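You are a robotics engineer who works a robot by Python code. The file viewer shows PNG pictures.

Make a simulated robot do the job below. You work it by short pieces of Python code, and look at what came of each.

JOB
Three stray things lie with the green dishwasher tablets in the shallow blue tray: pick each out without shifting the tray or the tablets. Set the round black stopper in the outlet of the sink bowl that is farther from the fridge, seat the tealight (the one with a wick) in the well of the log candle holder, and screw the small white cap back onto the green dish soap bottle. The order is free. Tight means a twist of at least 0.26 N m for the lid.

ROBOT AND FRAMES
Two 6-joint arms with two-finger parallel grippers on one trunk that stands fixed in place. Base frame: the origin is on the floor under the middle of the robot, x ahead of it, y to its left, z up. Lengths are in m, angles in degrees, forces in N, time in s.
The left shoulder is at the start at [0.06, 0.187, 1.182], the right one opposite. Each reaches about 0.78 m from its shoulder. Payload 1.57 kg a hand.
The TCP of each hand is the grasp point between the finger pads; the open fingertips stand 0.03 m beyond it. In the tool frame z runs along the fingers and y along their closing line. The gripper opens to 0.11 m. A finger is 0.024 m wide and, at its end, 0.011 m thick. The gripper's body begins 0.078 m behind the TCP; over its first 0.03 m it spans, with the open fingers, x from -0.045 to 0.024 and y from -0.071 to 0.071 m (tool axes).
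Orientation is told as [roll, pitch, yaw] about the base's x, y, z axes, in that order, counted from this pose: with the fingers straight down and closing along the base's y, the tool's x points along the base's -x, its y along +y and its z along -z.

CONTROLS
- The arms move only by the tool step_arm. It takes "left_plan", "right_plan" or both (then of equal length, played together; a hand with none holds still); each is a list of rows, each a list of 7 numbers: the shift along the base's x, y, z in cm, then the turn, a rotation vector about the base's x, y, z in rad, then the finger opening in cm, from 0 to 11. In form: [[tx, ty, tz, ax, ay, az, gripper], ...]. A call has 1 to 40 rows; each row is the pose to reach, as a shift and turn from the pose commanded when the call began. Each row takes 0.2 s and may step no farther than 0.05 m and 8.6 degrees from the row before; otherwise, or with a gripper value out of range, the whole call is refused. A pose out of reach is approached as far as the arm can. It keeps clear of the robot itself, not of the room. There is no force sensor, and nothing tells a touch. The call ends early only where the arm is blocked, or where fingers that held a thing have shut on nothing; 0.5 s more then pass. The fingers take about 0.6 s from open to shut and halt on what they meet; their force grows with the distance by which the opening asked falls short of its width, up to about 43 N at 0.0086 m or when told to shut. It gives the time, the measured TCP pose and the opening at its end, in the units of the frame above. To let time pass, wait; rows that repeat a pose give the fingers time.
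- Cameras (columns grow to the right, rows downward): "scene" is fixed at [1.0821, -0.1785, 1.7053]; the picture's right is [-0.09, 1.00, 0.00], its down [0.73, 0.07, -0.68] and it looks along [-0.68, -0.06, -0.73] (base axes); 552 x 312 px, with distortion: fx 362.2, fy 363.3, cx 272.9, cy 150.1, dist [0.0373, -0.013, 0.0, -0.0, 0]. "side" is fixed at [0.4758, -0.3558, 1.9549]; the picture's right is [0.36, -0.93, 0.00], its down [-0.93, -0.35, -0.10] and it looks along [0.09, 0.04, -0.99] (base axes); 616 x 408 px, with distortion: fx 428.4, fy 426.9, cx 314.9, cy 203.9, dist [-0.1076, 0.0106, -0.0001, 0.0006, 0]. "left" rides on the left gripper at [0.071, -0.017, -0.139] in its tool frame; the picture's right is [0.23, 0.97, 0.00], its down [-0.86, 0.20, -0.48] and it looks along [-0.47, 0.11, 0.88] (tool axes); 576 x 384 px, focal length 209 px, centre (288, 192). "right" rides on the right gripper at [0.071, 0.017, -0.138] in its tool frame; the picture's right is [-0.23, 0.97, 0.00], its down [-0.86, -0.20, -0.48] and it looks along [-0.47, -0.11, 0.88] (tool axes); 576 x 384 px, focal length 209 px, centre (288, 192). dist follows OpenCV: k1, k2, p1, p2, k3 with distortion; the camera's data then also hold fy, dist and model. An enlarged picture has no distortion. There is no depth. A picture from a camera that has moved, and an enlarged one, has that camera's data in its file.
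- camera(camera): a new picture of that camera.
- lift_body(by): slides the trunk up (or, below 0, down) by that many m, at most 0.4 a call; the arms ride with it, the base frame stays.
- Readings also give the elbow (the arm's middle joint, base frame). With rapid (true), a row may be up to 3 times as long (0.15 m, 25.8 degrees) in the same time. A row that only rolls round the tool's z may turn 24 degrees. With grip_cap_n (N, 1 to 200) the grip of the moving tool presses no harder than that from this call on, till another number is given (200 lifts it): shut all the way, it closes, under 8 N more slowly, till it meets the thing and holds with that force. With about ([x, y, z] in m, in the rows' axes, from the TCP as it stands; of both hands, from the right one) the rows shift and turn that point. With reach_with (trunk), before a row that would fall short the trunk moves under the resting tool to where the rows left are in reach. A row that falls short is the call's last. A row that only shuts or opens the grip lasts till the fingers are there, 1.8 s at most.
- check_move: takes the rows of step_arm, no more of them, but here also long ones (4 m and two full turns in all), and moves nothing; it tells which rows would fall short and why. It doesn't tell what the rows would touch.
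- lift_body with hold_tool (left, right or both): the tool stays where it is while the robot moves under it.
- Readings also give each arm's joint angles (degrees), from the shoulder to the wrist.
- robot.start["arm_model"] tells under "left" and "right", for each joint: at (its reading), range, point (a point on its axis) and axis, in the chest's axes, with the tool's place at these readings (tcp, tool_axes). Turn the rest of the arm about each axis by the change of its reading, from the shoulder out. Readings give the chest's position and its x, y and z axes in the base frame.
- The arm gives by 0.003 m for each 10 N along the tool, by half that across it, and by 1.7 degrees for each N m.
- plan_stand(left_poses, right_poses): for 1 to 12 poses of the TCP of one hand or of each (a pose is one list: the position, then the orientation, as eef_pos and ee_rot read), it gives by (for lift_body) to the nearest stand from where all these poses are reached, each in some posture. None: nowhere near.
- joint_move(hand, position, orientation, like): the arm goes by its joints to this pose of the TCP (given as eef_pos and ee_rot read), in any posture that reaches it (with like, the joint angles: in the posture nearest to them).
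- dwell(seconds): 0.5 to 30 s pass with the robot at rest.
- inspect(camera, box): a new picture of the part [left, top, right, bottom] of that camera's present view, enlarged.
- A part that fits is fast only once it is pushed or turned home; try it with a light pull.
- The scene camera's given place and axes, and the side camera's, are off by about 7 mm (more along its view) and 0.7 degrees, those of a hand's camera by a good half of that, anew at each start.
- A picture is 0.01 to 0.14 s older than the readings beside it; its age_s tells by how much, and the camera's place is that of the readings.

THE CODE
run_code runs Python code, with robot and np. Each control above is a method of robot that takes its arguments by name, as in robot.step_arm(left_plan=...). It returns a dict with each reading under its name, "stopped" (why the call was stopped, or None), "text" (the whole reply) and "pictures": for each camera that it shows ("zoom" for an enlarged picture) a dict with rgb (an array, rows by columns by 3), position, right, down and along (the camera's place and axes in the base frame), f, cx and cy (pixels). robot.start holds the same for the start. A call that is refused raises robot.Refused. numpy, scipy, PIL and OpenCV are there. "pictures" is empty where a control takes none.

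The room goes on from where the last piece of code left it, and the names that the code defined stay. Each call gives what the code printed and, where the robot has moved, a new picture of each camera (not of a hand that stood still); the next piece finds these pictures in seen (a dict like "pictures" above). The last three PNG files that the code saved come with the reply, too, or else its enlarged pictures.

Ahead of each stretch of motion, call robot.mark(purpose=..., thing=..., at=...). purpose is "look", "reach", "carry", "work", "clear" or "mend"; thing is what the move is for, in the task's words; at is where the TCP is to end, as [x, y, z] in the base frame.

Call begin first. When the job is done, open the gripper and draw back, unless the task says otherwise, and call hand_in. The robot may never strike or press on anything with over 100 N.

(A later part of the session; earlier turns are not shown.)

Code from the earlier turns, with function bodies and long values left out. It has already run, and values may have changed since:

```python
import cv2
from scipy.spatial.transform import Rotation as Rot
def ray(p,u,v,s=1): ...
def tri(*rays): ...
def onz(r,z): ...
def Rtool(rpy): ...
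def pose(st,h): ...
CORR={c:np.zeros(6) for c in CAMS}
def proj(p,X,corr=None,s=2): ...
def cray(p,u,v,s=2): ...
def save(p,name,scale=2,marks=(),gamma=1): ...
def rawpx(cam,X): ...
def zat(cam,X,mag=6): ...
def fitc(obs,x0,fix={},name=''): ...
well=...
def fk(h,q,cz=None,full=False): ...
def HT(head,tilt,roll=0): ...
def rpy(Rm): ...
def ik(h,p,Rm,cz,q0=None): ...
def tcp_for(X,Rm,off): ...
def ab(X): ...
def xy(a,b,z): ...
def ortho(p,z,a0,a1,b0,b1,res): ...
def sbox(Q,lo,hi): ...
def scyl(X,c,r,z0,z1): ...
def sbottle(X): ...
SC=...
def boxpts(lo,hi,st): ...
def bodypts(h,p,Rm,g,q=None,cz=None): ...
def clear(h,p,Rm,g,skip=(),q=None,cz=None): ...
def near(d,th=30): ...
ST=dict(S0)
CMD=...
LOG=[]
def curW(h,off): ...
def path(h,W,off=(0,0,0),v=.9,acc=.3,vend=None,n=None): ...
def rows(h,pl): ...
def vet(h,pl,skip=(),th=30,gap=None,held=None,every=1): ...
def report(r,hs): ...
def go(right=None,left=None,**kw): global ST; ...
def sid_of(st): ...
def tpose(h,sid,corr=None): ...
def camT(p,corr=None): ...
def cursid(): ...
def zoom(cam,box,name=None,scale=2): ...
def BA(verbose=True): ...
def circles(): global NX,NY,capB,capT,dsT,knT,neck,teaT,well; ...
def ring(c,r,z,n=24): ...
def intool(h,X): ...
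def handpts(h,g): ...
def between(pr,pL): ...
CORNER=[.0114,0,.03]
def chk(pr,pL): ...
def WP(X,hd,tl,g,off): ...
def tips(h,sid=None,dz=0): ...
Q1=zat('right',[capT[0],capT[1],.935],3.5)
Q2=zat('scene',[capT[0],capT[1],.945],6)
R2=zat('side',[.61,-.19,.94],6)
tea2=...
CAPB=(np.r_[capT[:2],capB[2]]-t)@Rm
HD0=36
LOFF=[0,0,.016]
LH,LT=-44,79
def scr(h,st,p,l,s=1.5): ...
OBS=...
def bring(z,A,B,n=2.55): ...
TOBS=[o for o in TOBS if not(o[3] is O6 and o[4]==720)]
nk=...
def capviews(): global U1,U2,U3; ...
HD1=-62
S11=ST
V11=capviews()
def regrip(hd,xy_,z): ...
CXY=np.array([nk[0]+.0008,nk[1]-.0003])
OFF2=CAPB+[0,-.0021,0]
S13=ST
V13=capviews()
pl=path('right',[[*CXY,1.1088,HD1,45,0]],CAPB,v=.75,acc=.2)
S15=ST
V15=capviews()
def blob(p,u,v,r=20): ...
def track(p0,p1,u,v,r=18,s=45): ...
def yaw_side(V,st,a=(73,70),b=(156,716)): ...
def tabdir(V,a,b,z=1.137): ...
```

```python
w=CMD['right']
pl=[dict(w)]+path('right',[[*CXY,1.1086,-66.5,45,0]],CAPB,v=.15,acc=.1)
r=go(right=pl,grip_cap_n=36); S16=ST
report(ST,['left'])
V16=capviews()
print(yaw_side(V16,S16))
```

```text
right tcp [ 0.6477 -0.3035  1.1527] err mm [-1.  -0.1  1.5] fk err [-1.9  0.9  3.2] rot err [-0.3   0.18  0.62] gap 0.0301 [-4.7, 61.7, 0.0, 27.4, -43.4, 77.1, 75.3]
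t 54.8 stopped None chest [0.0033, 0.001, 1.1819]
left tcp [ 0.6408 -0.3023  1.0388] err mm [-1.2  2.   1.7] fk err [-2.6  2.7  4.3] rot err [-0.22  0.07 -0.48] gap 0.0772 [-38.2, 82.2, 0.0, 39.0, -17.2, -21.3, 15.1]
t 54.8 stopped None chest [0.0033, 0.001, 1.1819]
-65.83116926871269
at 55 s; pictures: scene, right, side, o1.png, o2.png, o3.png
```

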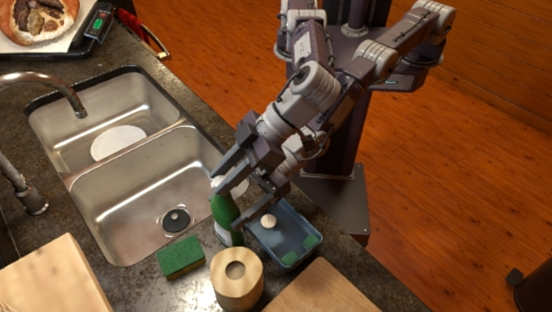

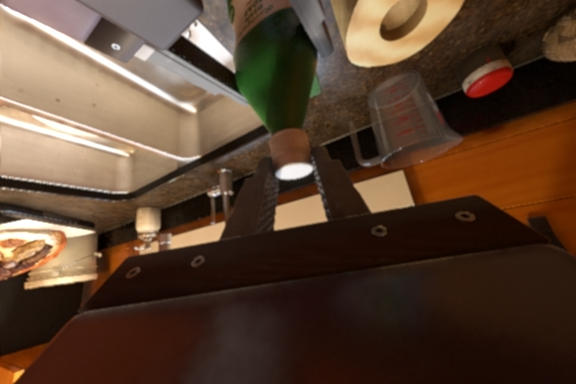

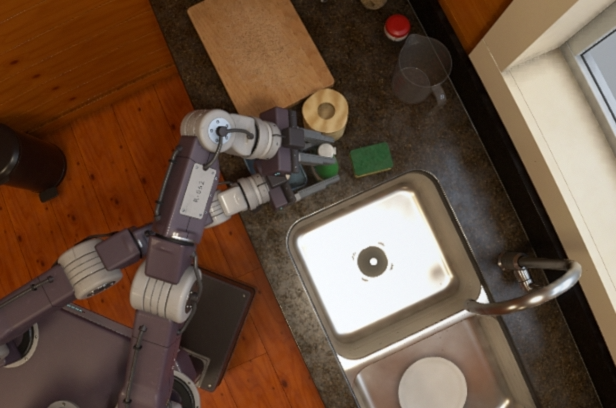

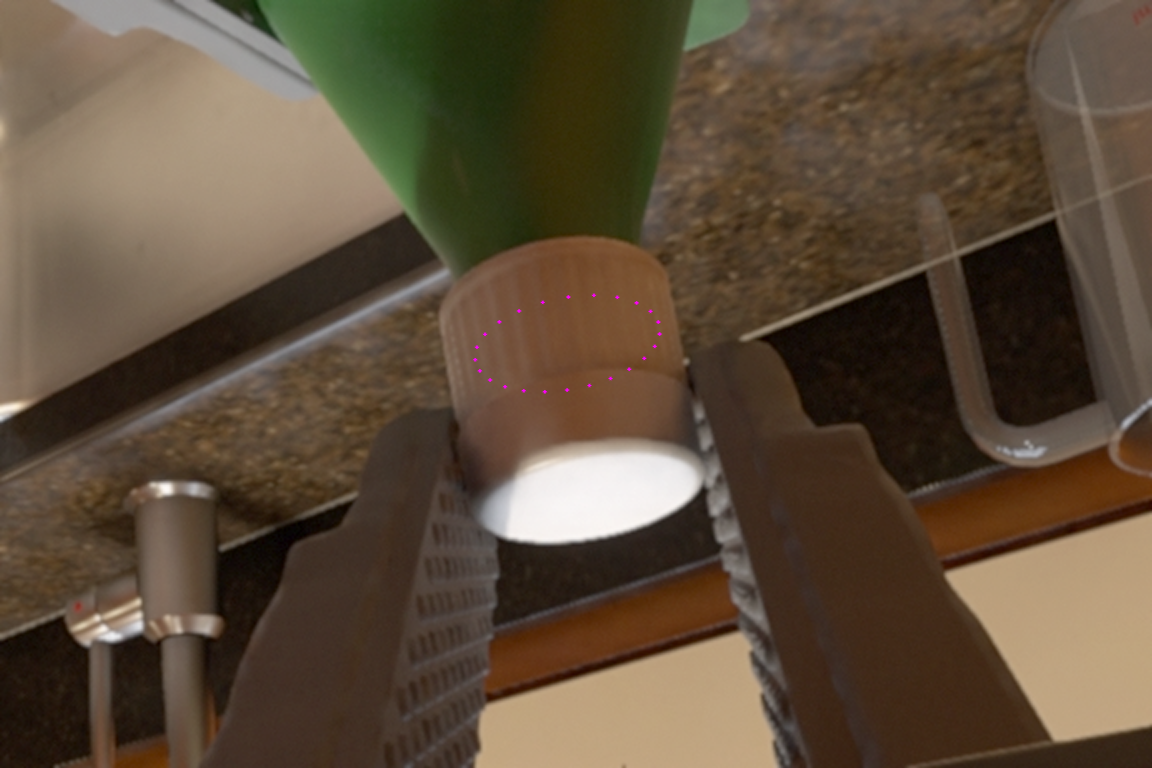

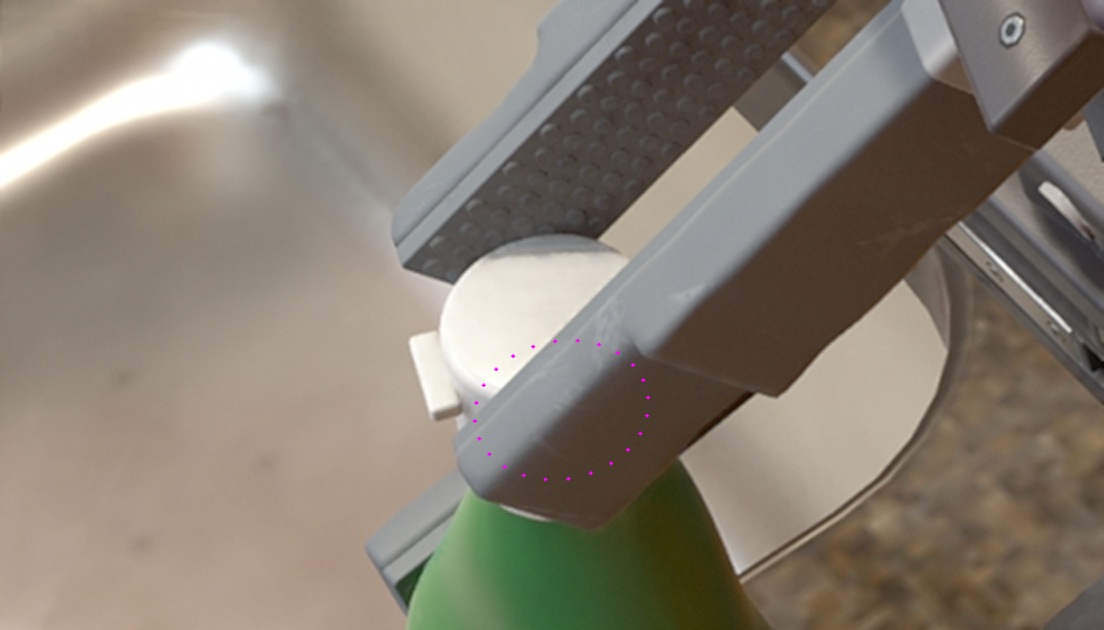

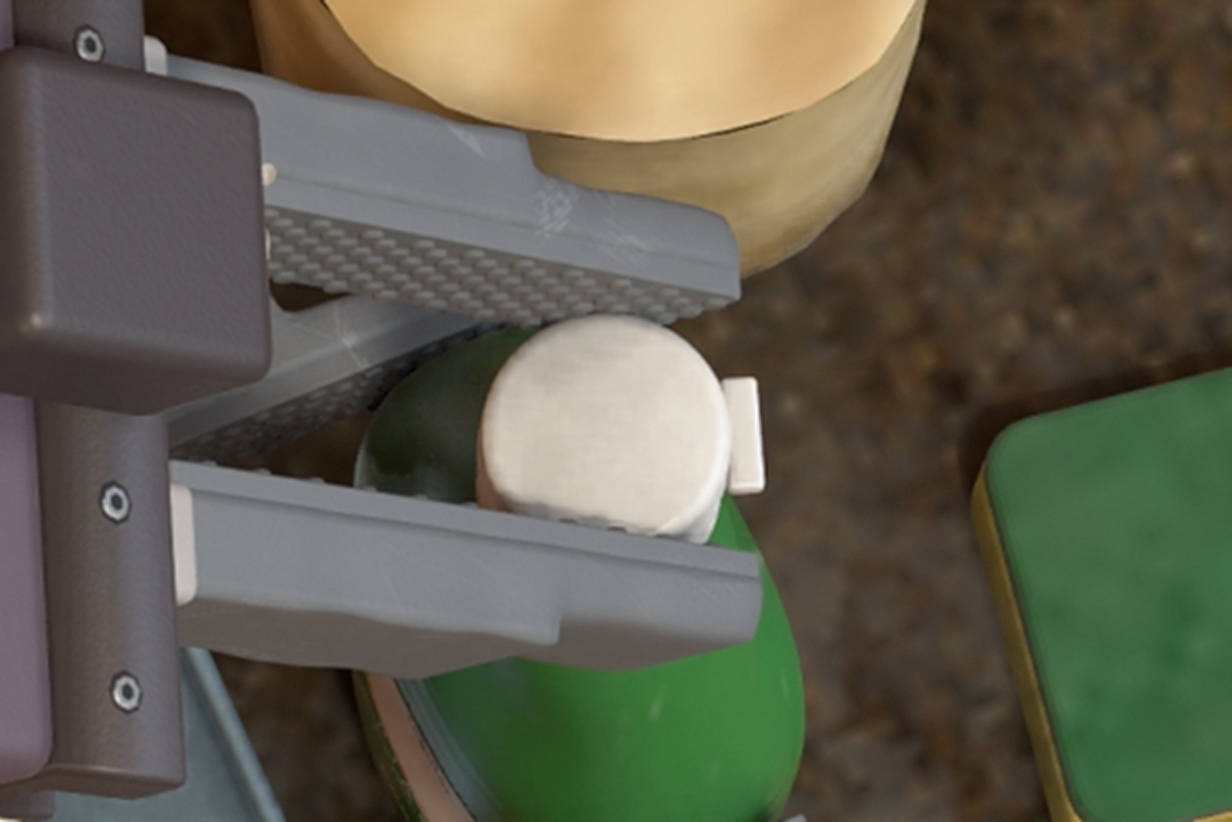

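```python
LO2=[.0009,.0003,.0176]; cl=curW('left',LO2)
pL=path('left',[[*cl[:3],LH+3,LT,0]],LO2,n=4)
pr=path('right',[[*CXY,1.1086,-67.3,45,0]],CAPB,n=4)
chk(pr,pL)
r=go(right=pr,left=pL); S17=ST
V17=capviews()
print(yaw_side(V17,S17))
for st,cm in LOG[-8:]:
    print([np.degrees(Rot.from_matrix(fk(h,st[h+'_joint angles'])[1]@HT(cm[h]['hd'],cm[h]['tl']).T).as_rotvec()).round(2) for h in('right','left')])
```

```text
every row is in reach
right tcp [ 0.6498 -0.3034  1.1532] err mm [ 0.9 -0.1  2. ] fk err [-0.8  0.8  3.6] rot err [-0.35  0.31  0.87] gap 0.0301 [-4.8, 67.0, 0.0, 16.0, -42.9, 82.1, 71.4]
left tcp [ 0.6407 -0.3039  1.038 ] err mm [-0.7  1.   0.9] fk err [-2.1  2.5  3.4] rot err [-0.2   0.3  -0.67] gap 0.0772 [-39.5, 81.9, 0.0, 39.3, -6.6, -20.3, 6.1]
t 55.9 stopped None chest [0.002, -0.0016, 1.1807]
-66.54809234087884
[array([-0.05,  0.07, -0.07]), array([-0.03, -0.11,  0.13])]
[array([-0.15,  0.13, -0.02]), array([-0.04,  0.04,  0.15])]
[array([-0.14,  0.13,  0.13]), array([-0.02, -0.13,  0.09])]
[array([-0.05,  0.31,  0.08]), array([-0.18, -0.08,  0.07])]
[array([0.1 , 0.05, 0.31]), array([-0.04, -0.1 ,  0.11])]
[array([-0.39, -0.08,  0.3 ]), array([-0.19, -0.03, -0.32])]
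[array([-0.24,  0.06,  0.63]), array([-0.34, -0.08, -0.44])]
[array([-0.41,  0.22,  0.9 ]), array([-0.26,  0.24, -0.76])]
at 56 s; pictures: scene, left, side, o1.png, o2.png, o3.png
```

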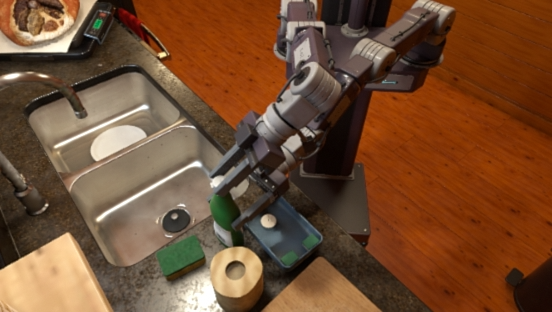

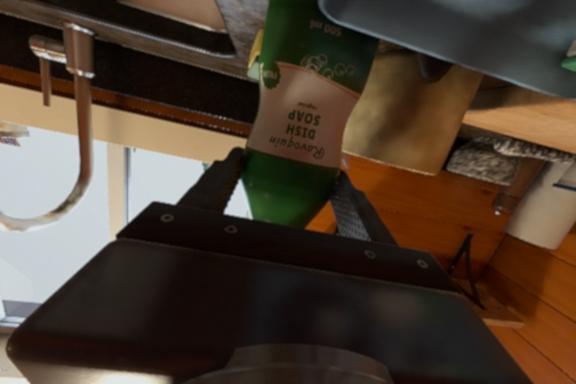

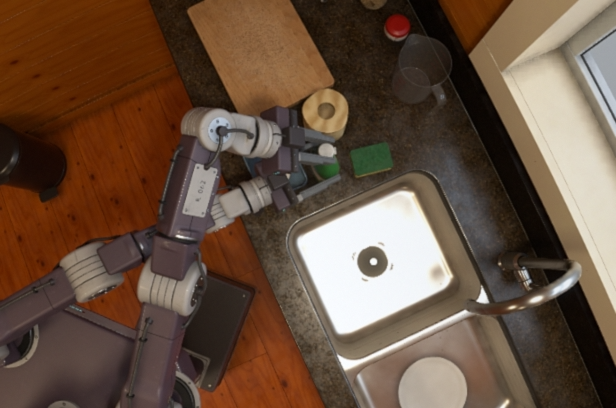

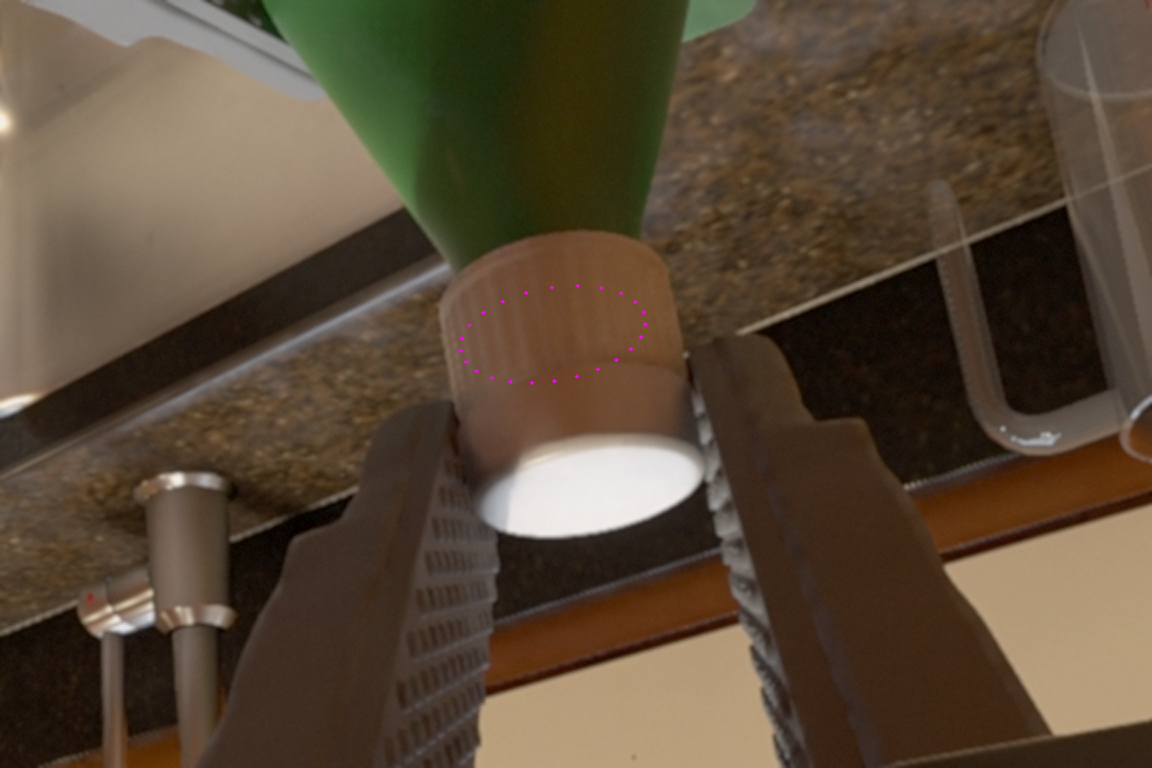

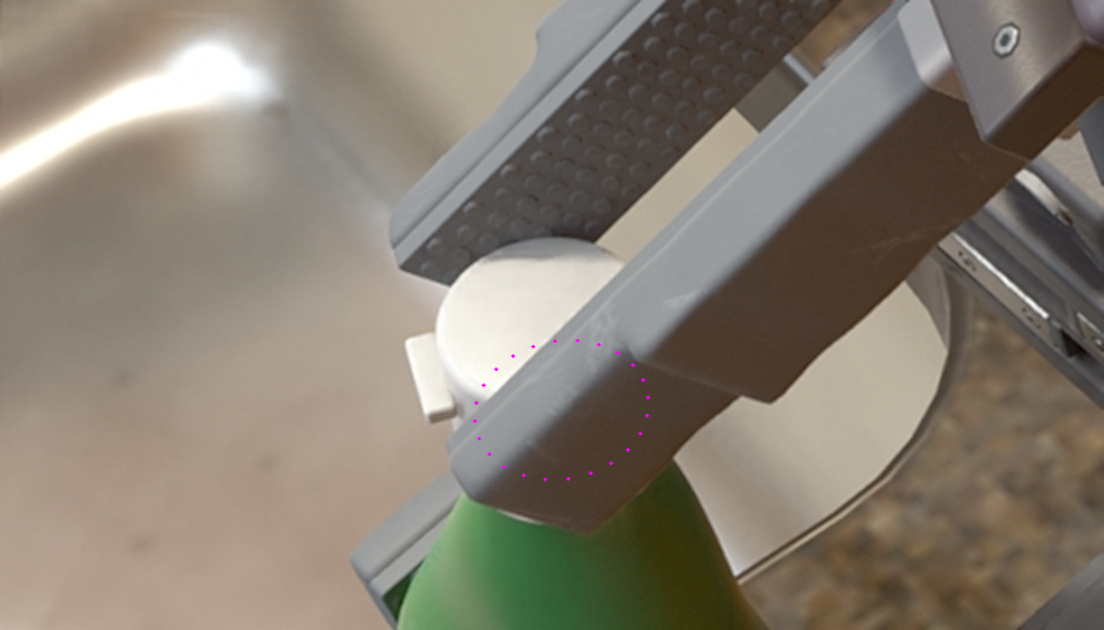

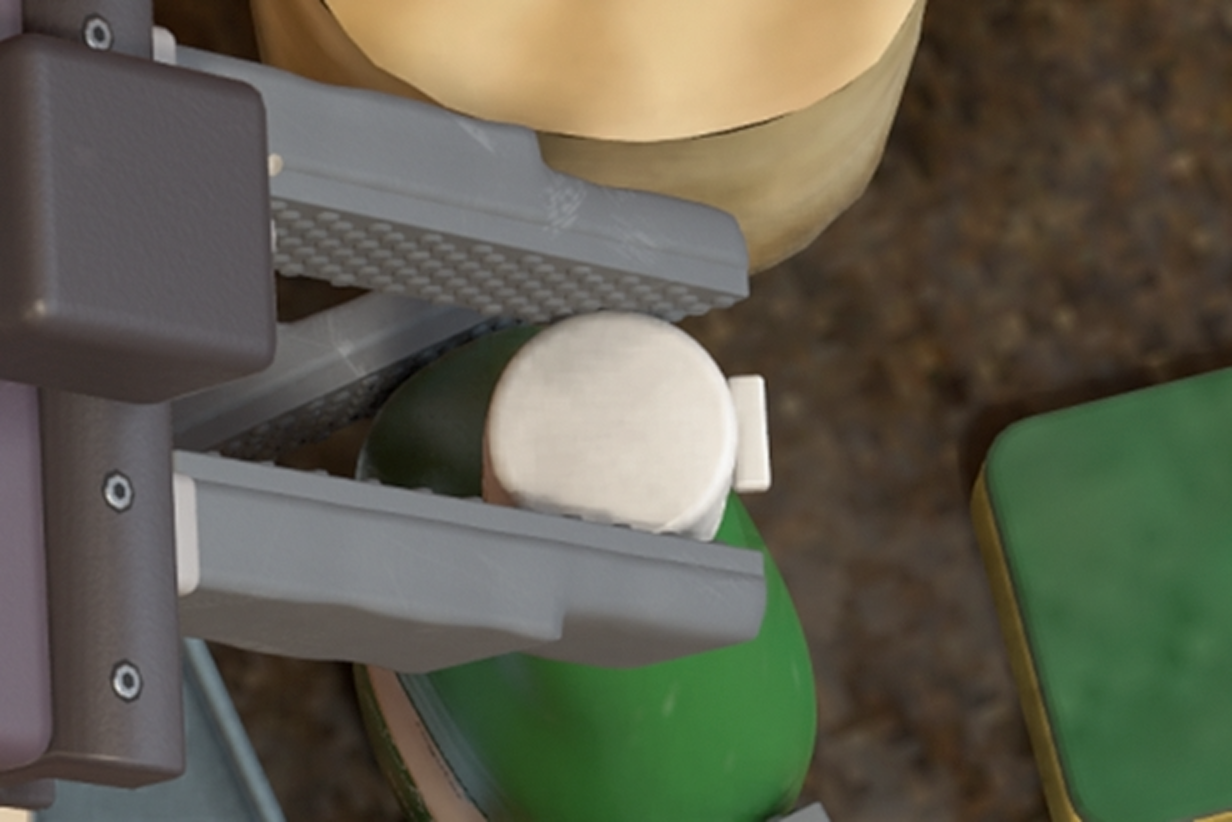

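```python
SC['capon']=lambda X:scyl(X,nk,.0205,1.114,1.143)
SC['log']=lambda X:scyl(X,well,.058,.914,1.008)
SC['tea']=lambda X:scyl(X,tea2,.019,.917,.935)
for cz in(1.181,1.14):
 for tl in(54,57):
  for hd in(-5,-15,-25,-35,-45,-55):
    w=WP([*tea2[:2],.9265],hd,tl,.05,CORNER); Rm=HT(hd,tl)
    print(cz,tl,hd,ik('right',w['p'],Rm,cz,[0,60,0,100,-130,50,150]),ik('right',w['p'],Rm,cz,[0,60,0,100,30,-40,-10]),near(clear('right',w['p'],Rm,.05),25) if cz>1.15 else '')
```

```text
1.181 54 -5 (array([  -1.1,   51.2,    0. ,  113.8, -164. ,   38.6,  171.1]), 0.0188) (array([  3.4,  51.5,   0. , 115.3,   2. , -40.8,  -0.6]), 0.0) {'counter': 12.0, 'tray': -0.5, 'tea': 6.0}
1.181 54 -15 (array([  -3.2,   51.9,    0. ,  113.2, -156.2,   39.9,  172. ]), 0.002) (array([ -2.9,  51.9,   0. , 113.6,  22.5, -40.4,  -6.8]), 0.0) {'counter': 12.0, 'tray': -1.3, 'tea': 6.0}
1.181 54 -25 (array([  -8.4,   53.2,    0. ,  109.1, -136.2,   40.1,  164.9]), 0.0) (array([ -8.4,  53.2,   0. , 109.1,  43.8, -40.1, -15. ]), 0.0) {'counter': 12.0, 'tray': -1.2, 'tea': 6.0}
1.181 54 -35 (array([ -12.8,   55.5,    0. ,  102. , -114.8,   41.3,  154.6]), 0.0) (array([-12.8,  55.5,   0. , 102. ,  65.2, -41.3, -25.4]), 0.0) {'counter': 12.0, 'tray': 0.3, 'tea': 6.0}
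1.181 54 -45 (array([-15.9,  58.8,   0. ,  92.5, -95. ,  45.2, 143.8]), 0.0) (array([-16. ,  58.8,   0. ,  92.5,  85. , -45.2, -36.2]), 0.0) {'counter': 12.0, 'tray': 2.3, 'tea': 6.0}
1.181 54 -55 (array([-17.9,  63.4,   0. ,  80.3, -78.6,  52.1, 134.2]), 0.0) (array([-17.9,  63.5,   0. ,  80.3, 101.4, -52.1, -45.8]), 0.0) {'counter': 12.0, 'tray': 1.7, 'tea': 6.0}
1.181 57 -5 (array([  -1.7,   52.7,    0. ,  115.2, -164. ,   44.5,  172. ]), 0.0207) (array([  3.3,  53.1,   0. , 116.7,   1.9, -46.8,  -0.4]), 0.0) {'counter': 12.0, 'tray': -0.9, 'tea': 6.0}
1.181 57 -15 (array([  -4.2,   53.3,    0. ,  114. , -155.3,   44.7,  172. ]), 0.0058) (array([ -3.3,  53.5,   0. , 114.9,  21.5, -46.1,  -5. ]), 0.0) {'counter': 12.0, 'tray': -1.8, 'tea': 6.0}
1.181 57 -25 (array([  -9.2,   54.8,    0. ,  110.2, -138.3,   45.1,  168.1]), 0.0) (array([ -9.2,  54.8,   0. , 110.3,  41.7, -45.1, -11.8]), 0.0) {'counter': 12.0, 'tray': -1.4, 'tea': 6.0}
1.181 57 -35 (array([ -13.8,   56.9,    0. ,  102.9, -117.7,   45.4,  158.6]), 0.0) (array([-13.8,  56.9,   0. , 102.9,  62.3, -45.4, -21.3]), 0.0) {'counter': 12.0, 'tray': -0.2, 'tea': 6.0}
1.181 57 -45 (array([-17. ,  60.2,   0. ,  93. , -98.2,  48.4, 147.9]), 0.0) (array([-17. ,  60.2,   0. ,  93. ,  81.8, -48.4, -32.1]), 0.0) {'counter': 12.0, 'tray': 1.0, 'tea': 6.0}
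1.181 57 -55 (array([-19. ,  64.9,   0. ,  80.4, -81.5,  54.6, 137.8]), 0.0) (array([-19. ,  64.9,   0. ,  80.3,  98.5, -54.6, -42.2]), 0.0) {'counter': 12.0, 'tray': 2.1, 'tea': 6.0}
1.14 54 -5 (array([  -0.5,   43.6,    0. ,  116. , -164. ,   33.2,  169.9]), 0.0162) (array([  3.4,  43.8,   0. , 117.4,   2.3, -35.2,  -0.9]), 0.0) 
1.14 54 -15 (array([  -2.9,   44.4,    0. ,  115.6, -154.6,   35.4,  169.6]), 0.0) (array([ -2.9,  44.4,   0. , 115.7,  25.4, -35.4, -10.4]), 0.0) 
1.14 54 -25 (array([  -8.4,   46. ,    0. ,  111.2, -131.5,   36.5,  158.9]), 0.0) (array([ -8.4,  46. ,   0. , 111.2,  48.5, -36.5, -21.1]), 0.0) 
1.14 54 -35 (array([ -12.8,   48.6,    0. ,  104.1, -109.6,   39.5,  147.7]), 0.0) (array([-12.8,  48.6,   0. , 104.1,  70.4, -39.5, -32.3]), 0.0) 
1.14 54 -45 (array([-15.9,  52.3,   0. ,  94.6, -90.7,  45. , 137.6]), 0.0) (array([-16. ,  52.3,   0. ,  94.6,  89.3, -45. , -42.4]), 0.0) 
1.14 54 -55 (array([-17.9,  57.3,   0. ,  82.6, -75.7,  52.9, 129.4]), 0.0) (array([-17.9,  57.3,   0. ,  82.5, 104.3, -53. , -50.6]), 0.0) 
1.14 57 -5 (array([  -1.2,   44.9,    0. ,  117.9, -164. ,   39.4,  171.1]), 0.0185) (array([  3.3,  45.2,   0. , 119.2,   2.1, -41.5,  -0.7]), 0.0) 
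1.14 57 -15 (array([  -3.4,   45.8,    0. ,  117.4, -156.4,   41.2,  172. ]), 0.0001) (array([ -3.4,  45.8,   0. , 117.4,  23.6, -41.3,  -7.9]), 0.0) 
1.14 57 -25 (array([  -9.2,   47.3,    0. ,  112.7, -134.7,   41.5,  163.1]), 0.0) (array([ -9.2,  47.3,   0. , 112.7,  45.3, -41.5, -16.8]), 0.0) 
1.14 57 -35 (array([ -13.8,   49.9,    0. ,  105.3, -113.4,   43.4,  152.7]), 0.0) (array([-13.8,  49.9,   0. , 105.4,  66.6, -43.5, -27.3]), 0.0) 
1.14 57 -45 (array([-17. ,  53.6,   0. ,  95.5, -94.4,  48. , 142.3]), 0.0) (array([-17. ,  53.6,   0. ,  95.5,  85.6, -48. , -37.7]), 0.0) 
1.14 57 -55 (array([-19. ,  58.6,   0. ,  83. , -79. ,  55.2, 133.3]), 0.0) (array([-18.9,  58.4,   0. ,  83.2, 100.9, -55. , -46.6]), 0.0006)
at 56 s; pictures: none, as the robot has not moved
```

```python
TT=56; TH=-46
def withg(h,g,fn):
    s=dict(CMD[h]); CMD[h]=dict(s,g=g); first=dict(CMD[h])
    try: out=fn()
    finally: CMD[h]=s
    return first,out
zt=HT(-41,LT)[:,2]; cl=curW('left',LOFF)[:3]
fL,pL=withg('left',.11,lambda:path('left',[[*(cl-.035*zt),-41,78,.11],[*(cl-.075*zt+[0,0,.005]),-40.5,75,.11],[.635,-.05,1.15,-23,62,.11],[.59,.12,1.21,-7,50,.11]],LOFF,acc=.25,vend=.3))
for w in pL:
    rad=np.degrees(np.arctan2(w['p'][1]-.187,w['p'][0]-.06)); k=np.clip((w['tl']-66)/8,0,1); w['hd']=rad*(1-k)+w['hd']*k
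c0=curW('right',CORNER); zr=HT(-67,45)[:,2]
hv=np.array([np.cos(np.radians(TH)),np.sin(np.radians(TH))])
TG=np.r_[tea2[:2]+.0015*hv+[.0012,-.001],.928]
fR,pr=withg('right',.054,lambda:path('right',[[*(c0[:3]-.04*zr),-66,45,.054],[.615,-.24,1.14,-56,48,.05],[TG[0],TG[1],1.06,-49,53,.046],[TG[0],TG[1],.957,TH,TT,.046]],CORNER,acc=.06,vend=.25))
pr=[fR]*6+pr; pL=[dict(CMD['left']),fL,fL]+pL
print(len(pr),len(pL))
between(pr,pL); chk(pr,pL)
for h,pl in(('right',pr),('left',pL)):
    print([min(clear(h,w['p'],HT(w['hd'],w['tl']),w['g']).items(),key=lambda kv:kv[1]) for w in pl])
```

```text
22 18
between arms [44, 44, 44, 39, 30, 22, 24, 35, 28, 24, 21, 18, 6, 27, 53, 61, 75, 87, 103, 119, 127, 129]
every row is in reach
[('capon', 6.2), ('capon', 6.2), ('capon', 6.2), ('capon', 6.2), ('capon', 6.2), ('capon', 6.2), ('capon', 6.1), ('capon', 6.0), ('capon', 5.9), ('capon', 7.6), ('capon', 15.3), ('capon', 24.4), ('capon', 34.0), ('capon', 45.1), ('capon', 52.6), ('capon', 56.8), ('bottle', 59.1), ('bottle', 54.0), ('bottle', 50.6), ('tray', 40.0), ('tray', 22.0), ('tray', 16.0)]
[('bottle', -22.6), ('bottle', 12.9), ('bottle', 12.9), ('bottle', 12.9), ('bottle', 13.9), ('bottle', 26.5), ('bottle', 46.2), ('bottle', 58.5), ('bottle', 75.7), ('capon', 101.8), ('capon', 134.6), ('capon', 172.1), ('tray', 206.5), ('tray', 226.9), ('tray', 251.8), ('tray', 274.6), ('counter', 284.8), ('counter', 288.2)]
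at 56 s; pictures: scene, side
```

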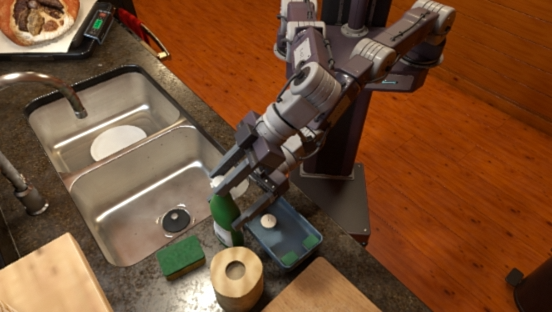

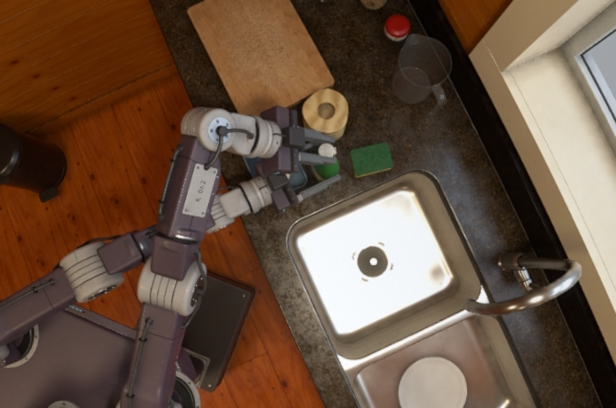

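```python
def pol(r_,ang,z): return [.06+r_*np.cos(np.radians(ang)),.187+r_*np.sin(np.radians(ang)),z]
fL,pL=withg('left',.11,lambda:path('left',[[*(cl-.04*zt),-41,78,.11],[*pol(.70,-39.5,1.046),-40,75,.11],[*pol(.655,-27,1.05),-27,70,.11],[*pol(.635,-4,1.10),-4,66,.11]],LOFF,acc=.25,vend=.3))
fR,pr1=withg('right',.054,lambda:path('right',[[c0[0]-.006,c0[1]+.012,c0[2]+.032,-60,45,.054],[.622,-.265,1.165,-46,47,.05],[TG[0],TG[1],1.09,-44,52,.046],[TG[0],TG[1],.957,TH,TT,.046]],CORNER,v=.55,acc=.25,vend=.25))
pr=[fR]*2+pr1; pL=[dict(CMD['left']),fL,fL]+pL
print(len(pr),len(pL))
between(pr,pL); chk(pr,pL)
for h,pl in(('right',pr),('left',pL)):
    print([min(clear(h,w['p'],HT(w['hd'],w['tl']),w['g']).items(),key=lambda kv:kv[1]) for w in pl])
    q=ST[h+'_joint angles']; L=[]
    for w in pl: q,e=ik(h,w['p'],HT(w['hd'],w['tl']),1.181,q); L.append(tuple(int(x) for x in q[4:]))
    print(L)
```

```text
17 18
between arms [44, 44, 52, 76, 88, 92, 85, 64, 33, 9, -2, 14, 42, 72, 95, 115, 130, 134]
every row is in reach
[('capon', 6.2), ('capon', 6.2), ('capon', 6.1), ('capon', 7.0), ('capon', 16.2), ('capon', 24.3), ('capon', 34.1), ('capon', 45.7), ('capon', 45.4), ('capon', 52.4), ('capon', 57.5), ('bottle', 54.6), ('bottle', 50.9), ('bottle', 49.8), ('tray', 40.8), ('tray', 22.2), ('tray', 16.0)]
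[(-42, 82, 72), (-42, 82, 72), (-42, 80, 72), (-42, 75, 73), (-43, 68, 74), (-44, 61, 74), (-46, 55, 75), (-50, 51, 80), (-57, 48, 89), (-63, 46, 99), (-70, 45, 108), (-77, 44, 117), (-82, 44, 125), (-87, 45, 131), (-90, 46, 137), (-92, 47, 140), (-92, 47, 141)]
[('bottle', -22.6), ('bottle', 12.9), ('bottle', 12.9), ('bottle', 12.5), ('bottle', 13.4), ('bottle', 24.9), ('bottle', 42.0), ('bottle', 52.7), ('bottle', 66.2), ('bottle', 90.3), ('tray', 95.1), ('tray', 99.9), ('tray', 109.4), ('board', 128.5), ('board', 147.4), ('counter', 161.6), ('counter', 167.7), ('counter', 169.9)]
[(-3, -18, 2), (-3, -18, 2), (-3, -18, 2), (-2, -21, 2), (-2, -27, 1), (-1, -33, 1), (-1, -36, 1), (-1, -37, 1), (-1, -37, 0), (0, -36, 0), (0, -36, 0), (0, -35, 0), (0, -34, 0), (0, -32, 0), (0, -29, 0), (0, -27, 0), (0, -26, 0), (0, -26, 0)]
at 56 s; pictures: scene, side
```

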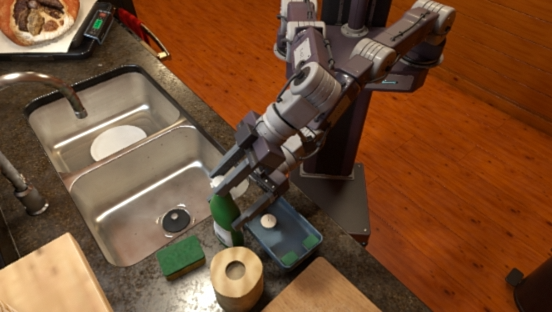

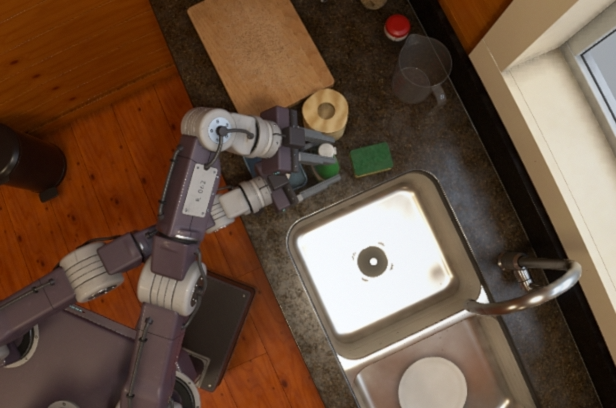

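```python
fR,dense=withg('right',.054,lambda:path('right',[[c0[0]-.006,c0[1]+.012,c0[2]+.032,-60,45,.054],[.625,-.27,1.168,-45,47,.05],[TG[0],TG[1],1.09,-44,52,.046],[TG[0],TG[1],.957,TH,TT,.046]],CORNER,v=.8,acc=.4,vend=.25,n=240))
idx=np.round(np.cumsum([10,9,8,8,7,7,7,8,10,13,17,19,20,20,20,19,19,19])).astype(int)-1
pr=[fR]*2+[dense[i] for i in idx]; print(idx[-1],len(pr))
between(pr,pL); chk(pr,pL)
print([round(float(np.linalg.norm(a['p']-b['p'])),3) for a,b in zip(pr,pr[1:])])
```

```text
239 20
between arms [44, 44, 45, 52, 54, 56, 63, 84, 85, 87, 101, 107, 92, 90, 109, 121, 132, 137, 135, 134]
every row is in reach
[0.0, 0.002, 0.006, 0.008, 0.01, 0.008, 0.006, 0.006, 0.006, 0.008, 0.016, 0.032, 0.037, 0.039, 0.039, 0.038, 0.027, 0.016, 0.005]
at 56 s; pictures: scene, side
```

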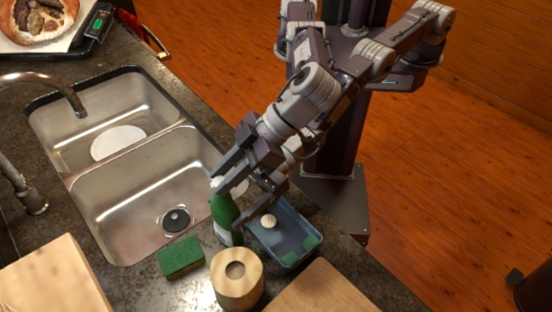

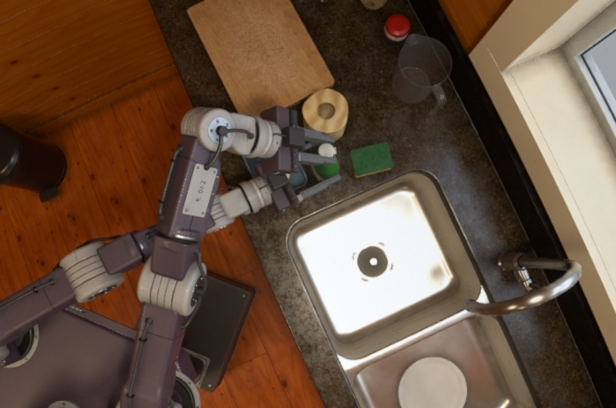

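```python
robot.mark(purpose='clear',thing='small white cap and green dish soap bottle',at=[float(x) for x in fR['p']])
r=go(right=[fR,fR],left=[dict(CMD['left']),fL])
assert ST['right_finger_gap']>.05 and ST['left_finger_gap']>.1
robot.mark(purpose='reach',thing='tealight',at=[float(x) for x in tcp_for(TG,HT(TH,TT),CORNER)])
r=go(right=pr[2:],left=pL[2:]); S18=ST
W1=zat('right',[*tea2[:2],.94],3); save(W1,'o1.png',2,[ring(tea2,tea2[3],tea2[2]),tips('right')],gamma=.7)
W2=zat('scene',[tea2[0]-.02,tea2[1]+.03,.975],4); save(W2,'o2.png',2,[ring(tea2,tea2[3],tea2[2]),tips('right')],gamma=.7)
W3=zat('side',[tea2[0],tea2[1]-.005,.965],4.5); save(W3,'o3.png',2,[ring(tea2,tea2[3],tea2[2]),tips('right')],gamma=.7)
```

```text
right tcp [ 0.6488 -0.3037  1.151 ] err mm [-0.1 -0.4 -0.2] fk err [-2.4  1.6  1.9] rot err [ 0.36 -0.08 -0.29] gap 0.0538 [-4.8, 67.5, 0.0, 15.0, -42.5, 82.9, 72.2]
left tcp [ 0.641  -0.3028  1.0379] err mm [-0.4  2.1  0.8] fk err [-2.2  2.2  3.3] rot err [ 0.13  0.15 -0.3 ] gap 0.1099 [-39.9, 81.9, 0.0, 39.3, -3.2, -20.2, 2.7]
t 57.3 stopped None chest [0.0024, -0.0015, 1.1807]
right tcp [ 0.5957 -0.2142  0.9843] err mm [-1.3  0.3  1.1] fk err [-3.   1.3  1.6] rot err [0.  0.  0.2] gap 0.0448 [-16.8, 54.8, 0.0, 94.1, -92.8, 47.5, 141.6]
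left tcp [0.6805 0.1435 1.1071] err mm [ 1.6 -0.2  0.6] fk err [-0.8  0.5  3. ] rot err [-0.11  0.11 -0.27] gap 0.1099 [-3.8, 40.1, 0.0, 99.8, -1.1, -26.0, 0.9]
t 61.8 stopped None chest [0.0027, -0.0, 1.1811]
at 62 s; pictures: scene, right, left, side, o1.png, o2.png, o3.png
```

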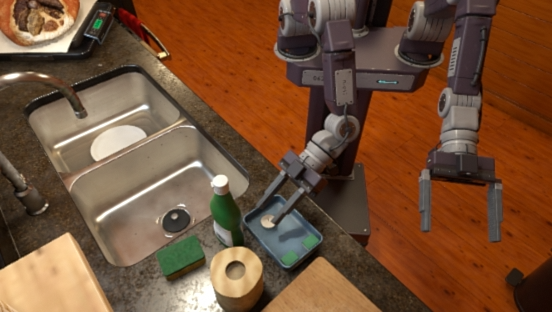

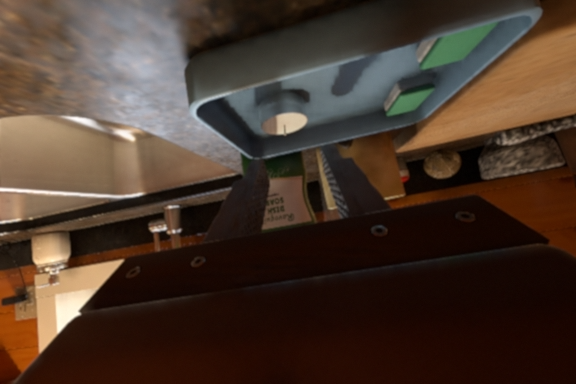

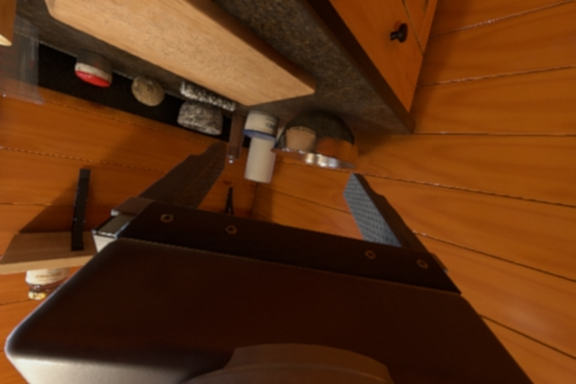

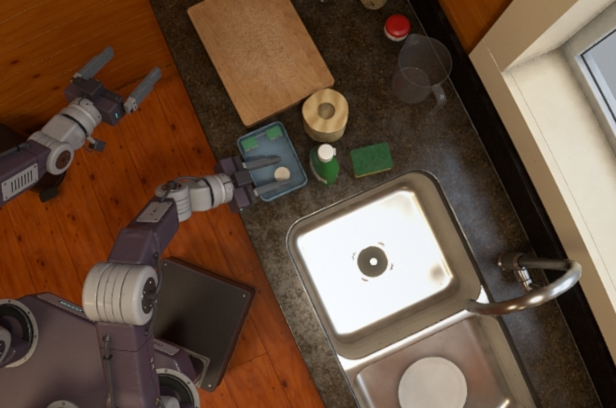

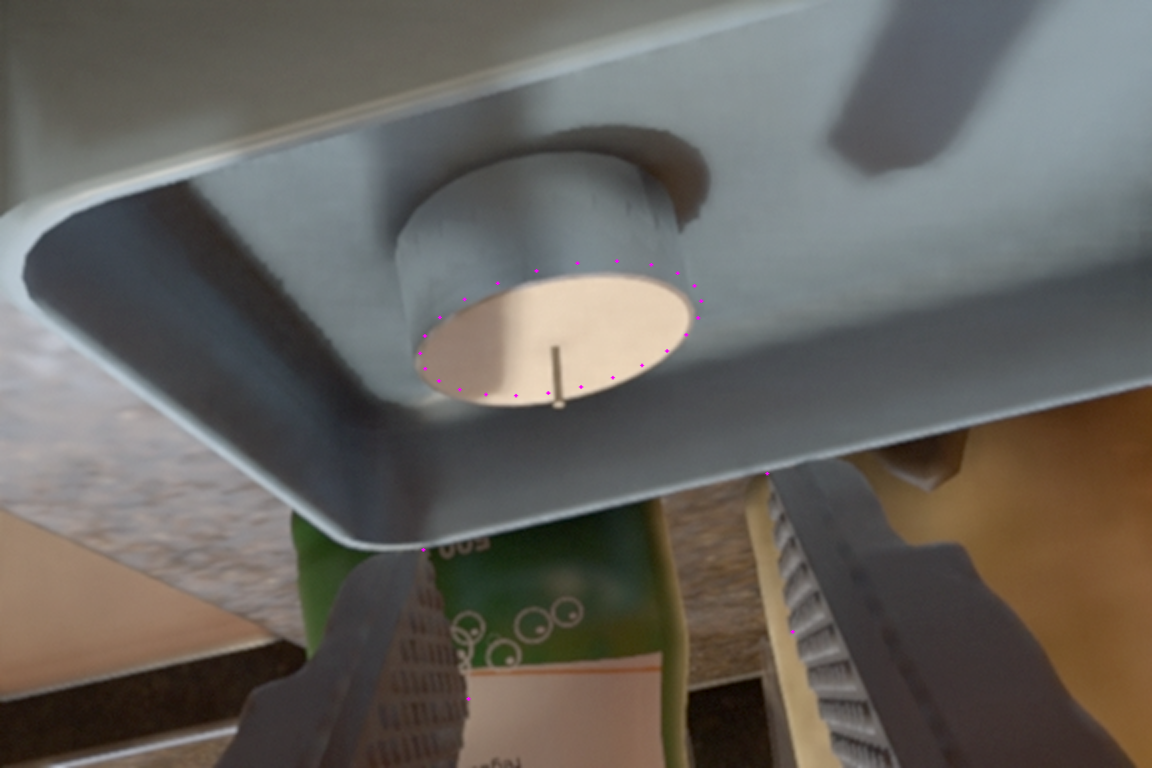

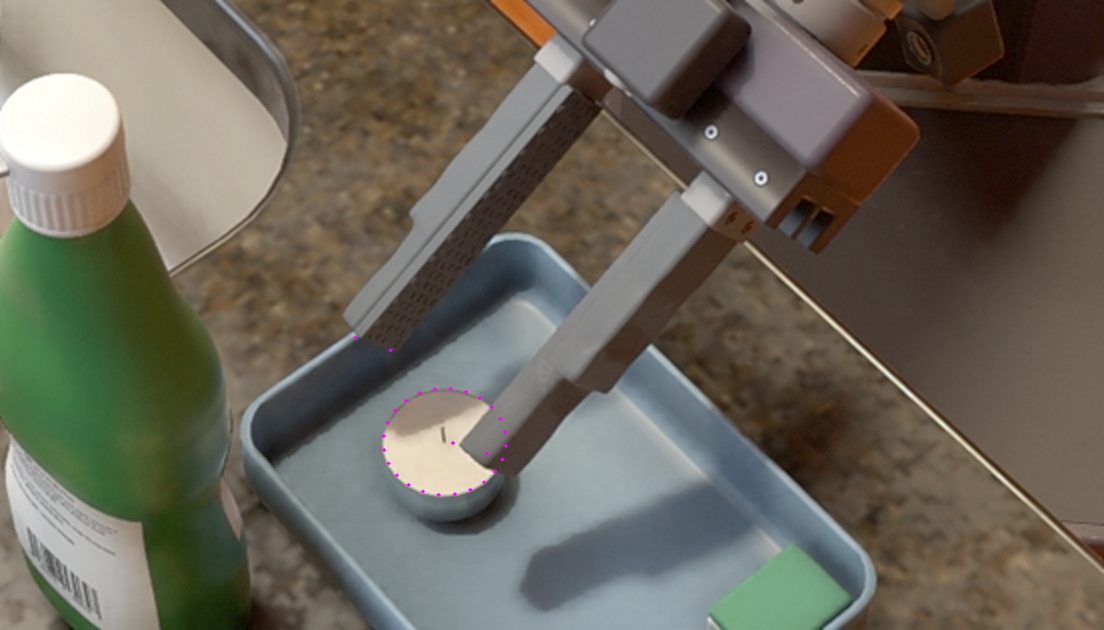

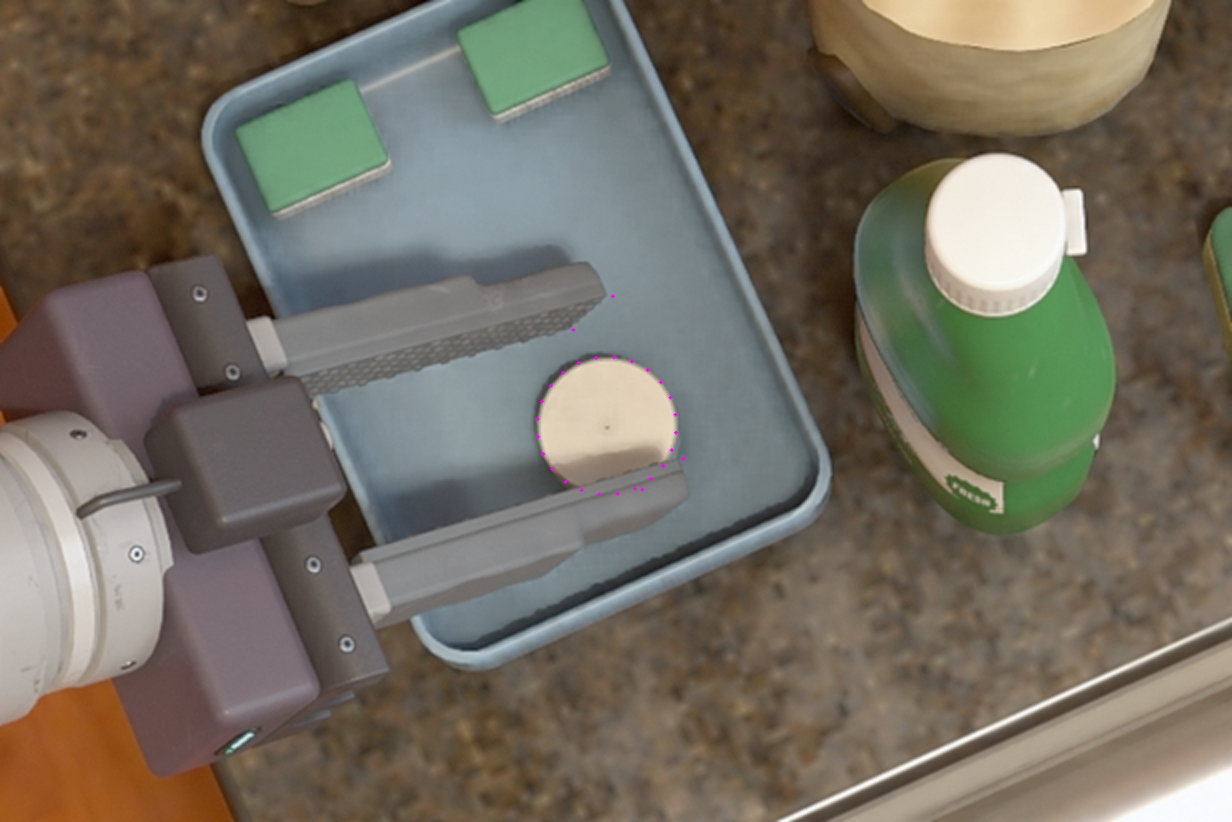

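```python
TOBS+=scr('right',S18,W3,{2:(200,293),1:(233,372),-1:(314,564),-2:(348,644)})+scr('right',S18,W2,{1:(712,132),2:(761,178)})
OBS+=[('w2top',W1,559,405,2),('w2bot',W1,555,346,2)]
P=BA(False); circles()
tea2=fitc([(Q2,[(210,151),(118,232),(303,232),(211,312)]),(R2,[(783,398),(691,490),(875,490),(783,581)]),(Q1,[(210,553),(80,503),(50,616)]),(W1,[(415,362),(696,315),(600,272),(510,408),(480,298),(630,380)])],[.61,-.22,.935,.019],name='tea2')
tb=fitc([(W1,[(570,151),(470,173),(410,215),(645,170)])],tea2,{0:tea2[0],1:tea2[1],3:tea2[3]},name='tea bottom')
t,Rm=tpose('right',cursid()); ERR=t+Rm@CORNER-curW('right',CORNER)[:3]; print('corner',t+Rm@CORNER,'err',ERR,CORR[('right',cursid())])
print('rim',ab(onz(cray(W3,640,584),.941)),ab(onz(cray(W2,370,338),.941)),'floor',ab(onz(cray(W2,370,400),.9195)))
for hd in(-34,-36,-38,-40):
  for z in(1.009,1.03):
    w=WP([*well[:2]+[.002,-.002],z],hd,TT,.046,CORNER); q,e=ik('right',w['p'],HT(hd,TT),1.181,[0,60,0,40,-45,30,60]); print(hd,z,q,e,near(clear('right',w['p'],HT(hd,TT),.046),50))
    print(robot.check_move(right_plan=rows('right',[w]))['text'])
```

```text
capT [ 0.6285 -0.1566  0.9459  0.015 ] rms mm 0.21
capB [ 0.6287 -0.1565  0.9199  0.0154] rms mm 0.19
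teaT [ 0.6632 -0.1897  0.9349  0.0188] rms mm 0.18
knT [ 0.6061 -0.2145  0.9457  0.01  ] rms mm 0.15
dsT [ 0.606  -0.2145  0.9235  0.0419] rms mm 0.21
neck [ 0.6532 -0.3155  1.119   0.0123] rms mm 0.13
well [ 0.7706 -0.2758  1.0082  0.0205] rms mm 0.12
tea2 [ 0.6076 -0.226   0.9344  0.0189] rms mm 0.35
tea bottom [ 0.6076 -0.226   0.9189  0.0189] rms mm 0.24
corner [ 0.6088 -0.2263  0.9573] err [-0.001   0.0015  0.0003] [ 0.0002  0.0012 -0.0007  0.0004  0.0003 -0.0002]
rim [0.226 0.58  0.941] [0.2295 0.5862 0.941 ] floor [0.2361 0.5922 0.9195]
-34 1.009 [ -3.5  74.    0.   36.6 -59.9  35.7  77.7] 0.0 {'bottle': 10.8, 'log': 0.5, 'capon': 20.5}
every row is in reach
-34 1.03 [ -3.5  71.7   0.   36.6 -57.3  36.9  74.4] 0.0 {'bottle': 17.5, 'log': 21.5, 'capon': 19.1}
every row is in reach
-36 1.009 [ -4.2  76.8   0.   30.5 -57.1  39.5  75.3] 0.0 {'bottle': 14.3, 'log': 0.5, 'capon': 23.4}
every row is in reach
-36 1.03 [ -4.2  74.6   0.   30.5 -54.9  40.8  72.4] 0.0 {'bottle': 21.1, 'log': 21.5, 'capon': 21.8}
every row is in reach
-38 1.009 [ -4.8  82.6   0.   18.2 -52.3  45.4  69.6] 0.0 {'bottle': 17.8, 'log': 0.5, 'capon': 26.2}
every row is in reach
-38 1.03 [ -4.8  80.4   0.   18.1 -50.6  46.8  67.1] 0.0 {'bottle': 24.7, 'log': 21.5, 'capon': 24.3}
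every row is in reach
-40 1.009 [ -5.2  84.2   0.   15.  -52.2  47.5  70. ] 0.0036 {'bottle': 21.3, 'log': 0.5, 'capon': 29.2}
right hand would fall short: row 1 (row 1: the arm is stretched; short by 0.004 m and 0.0 degrees; no clear posture reaches the last pose from here; it does with the tool turned by [-2.0, -12.0, 9.0] degrees about the base axes; with reach_with the robot looks for a place from which the rows are in reach)
-40 1.03 [ -5.2  82.    0.   15.  -50.7  48.9  67.7] 0.0036 {'bottle': 28.3, 'log': 21.5, 'capon': 26.7}
right hand would fall short: row 1 (row 1: the arm is stretched; short by 0.005 m and 0.0 degrees; no clear posture reaches the last pose from here; it does with the tool turned by [-2.0, -12.0, 9.0] degrees about the base axes; with reach_with the robot looks for a place from which the rows are in reach)
at 62 s; pictures: scene, side
```

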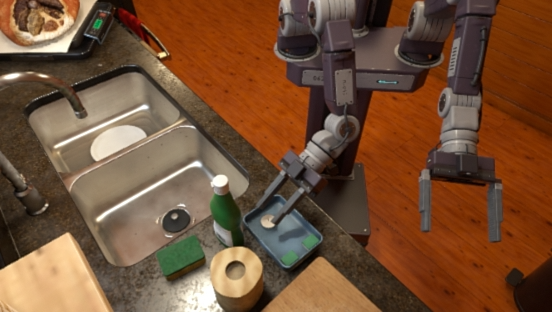

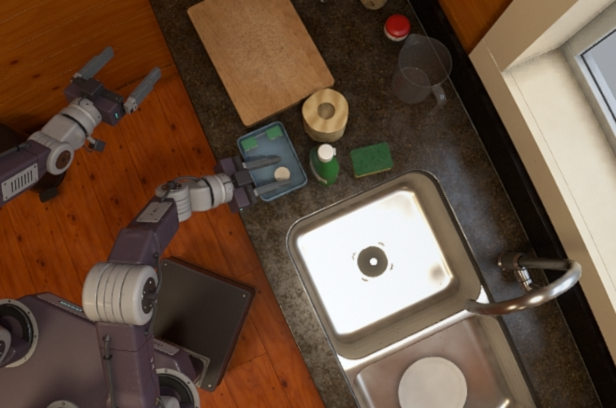

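```python
TG=np.r_[tea2[:2]+.0012*hv,tea2[2]-.0072]-ERR
pl=path('right',[[*TG,TH,TT,.046]],CORNER,v=.3,acc=.15,vend=.1)
w=pl[-1]; print(near(clear('right',w['p']+ERR,HT(TH,TT),.045)))
pl+=[pl[-1],dict(pl[-1],g=0.)]
r=go(right=pl,grip_cap_n=12); S19=ST
X1=zat('right',[*tea2[:2],.93],3); save(X1,'o1.png',2,[ring(tea2,tea2[3],tea2[2]),tips('right')],gamma=.7)
X2=zat('scene',[tea2[0]-.02,tea2[1]+.03,.965],4); save(X2,'o2.png',2,[ring(tea2,tea2[3],tea2[2]),tips('right')],gamma=.7)
X3=zat('side',[tea2[0]+.03,tea2[1]-.005,.965],3.5); save(X3,'o3.png',2,[ring(tea2,tea2[3],tea2[2]),ring(well,well[3],well[2]),tips('right')]+[P[k] for k in P if k[:3]=='tab'],gamma=.7)
```

```text
{'counter': 12.7, 'tray': 2.2, 'tea': 3.5}
right tcp [ 0.5956 -0.2153  0.9541] err mm [-1.  -0.3  1. ] fk err [-2.4  0.2  1.6] rot err [-0.08  0.08 -0.07] gap 0.0364 [-16.6, 59.7, 0.0, 92.2, -95.6, 47.7, 145.5]
t 64.2 stopped None chest [0.0024, 0.0002, 1.1811]
at 64 s; pictures: scene, right, side, o1.png, o2.png, o3.png
```

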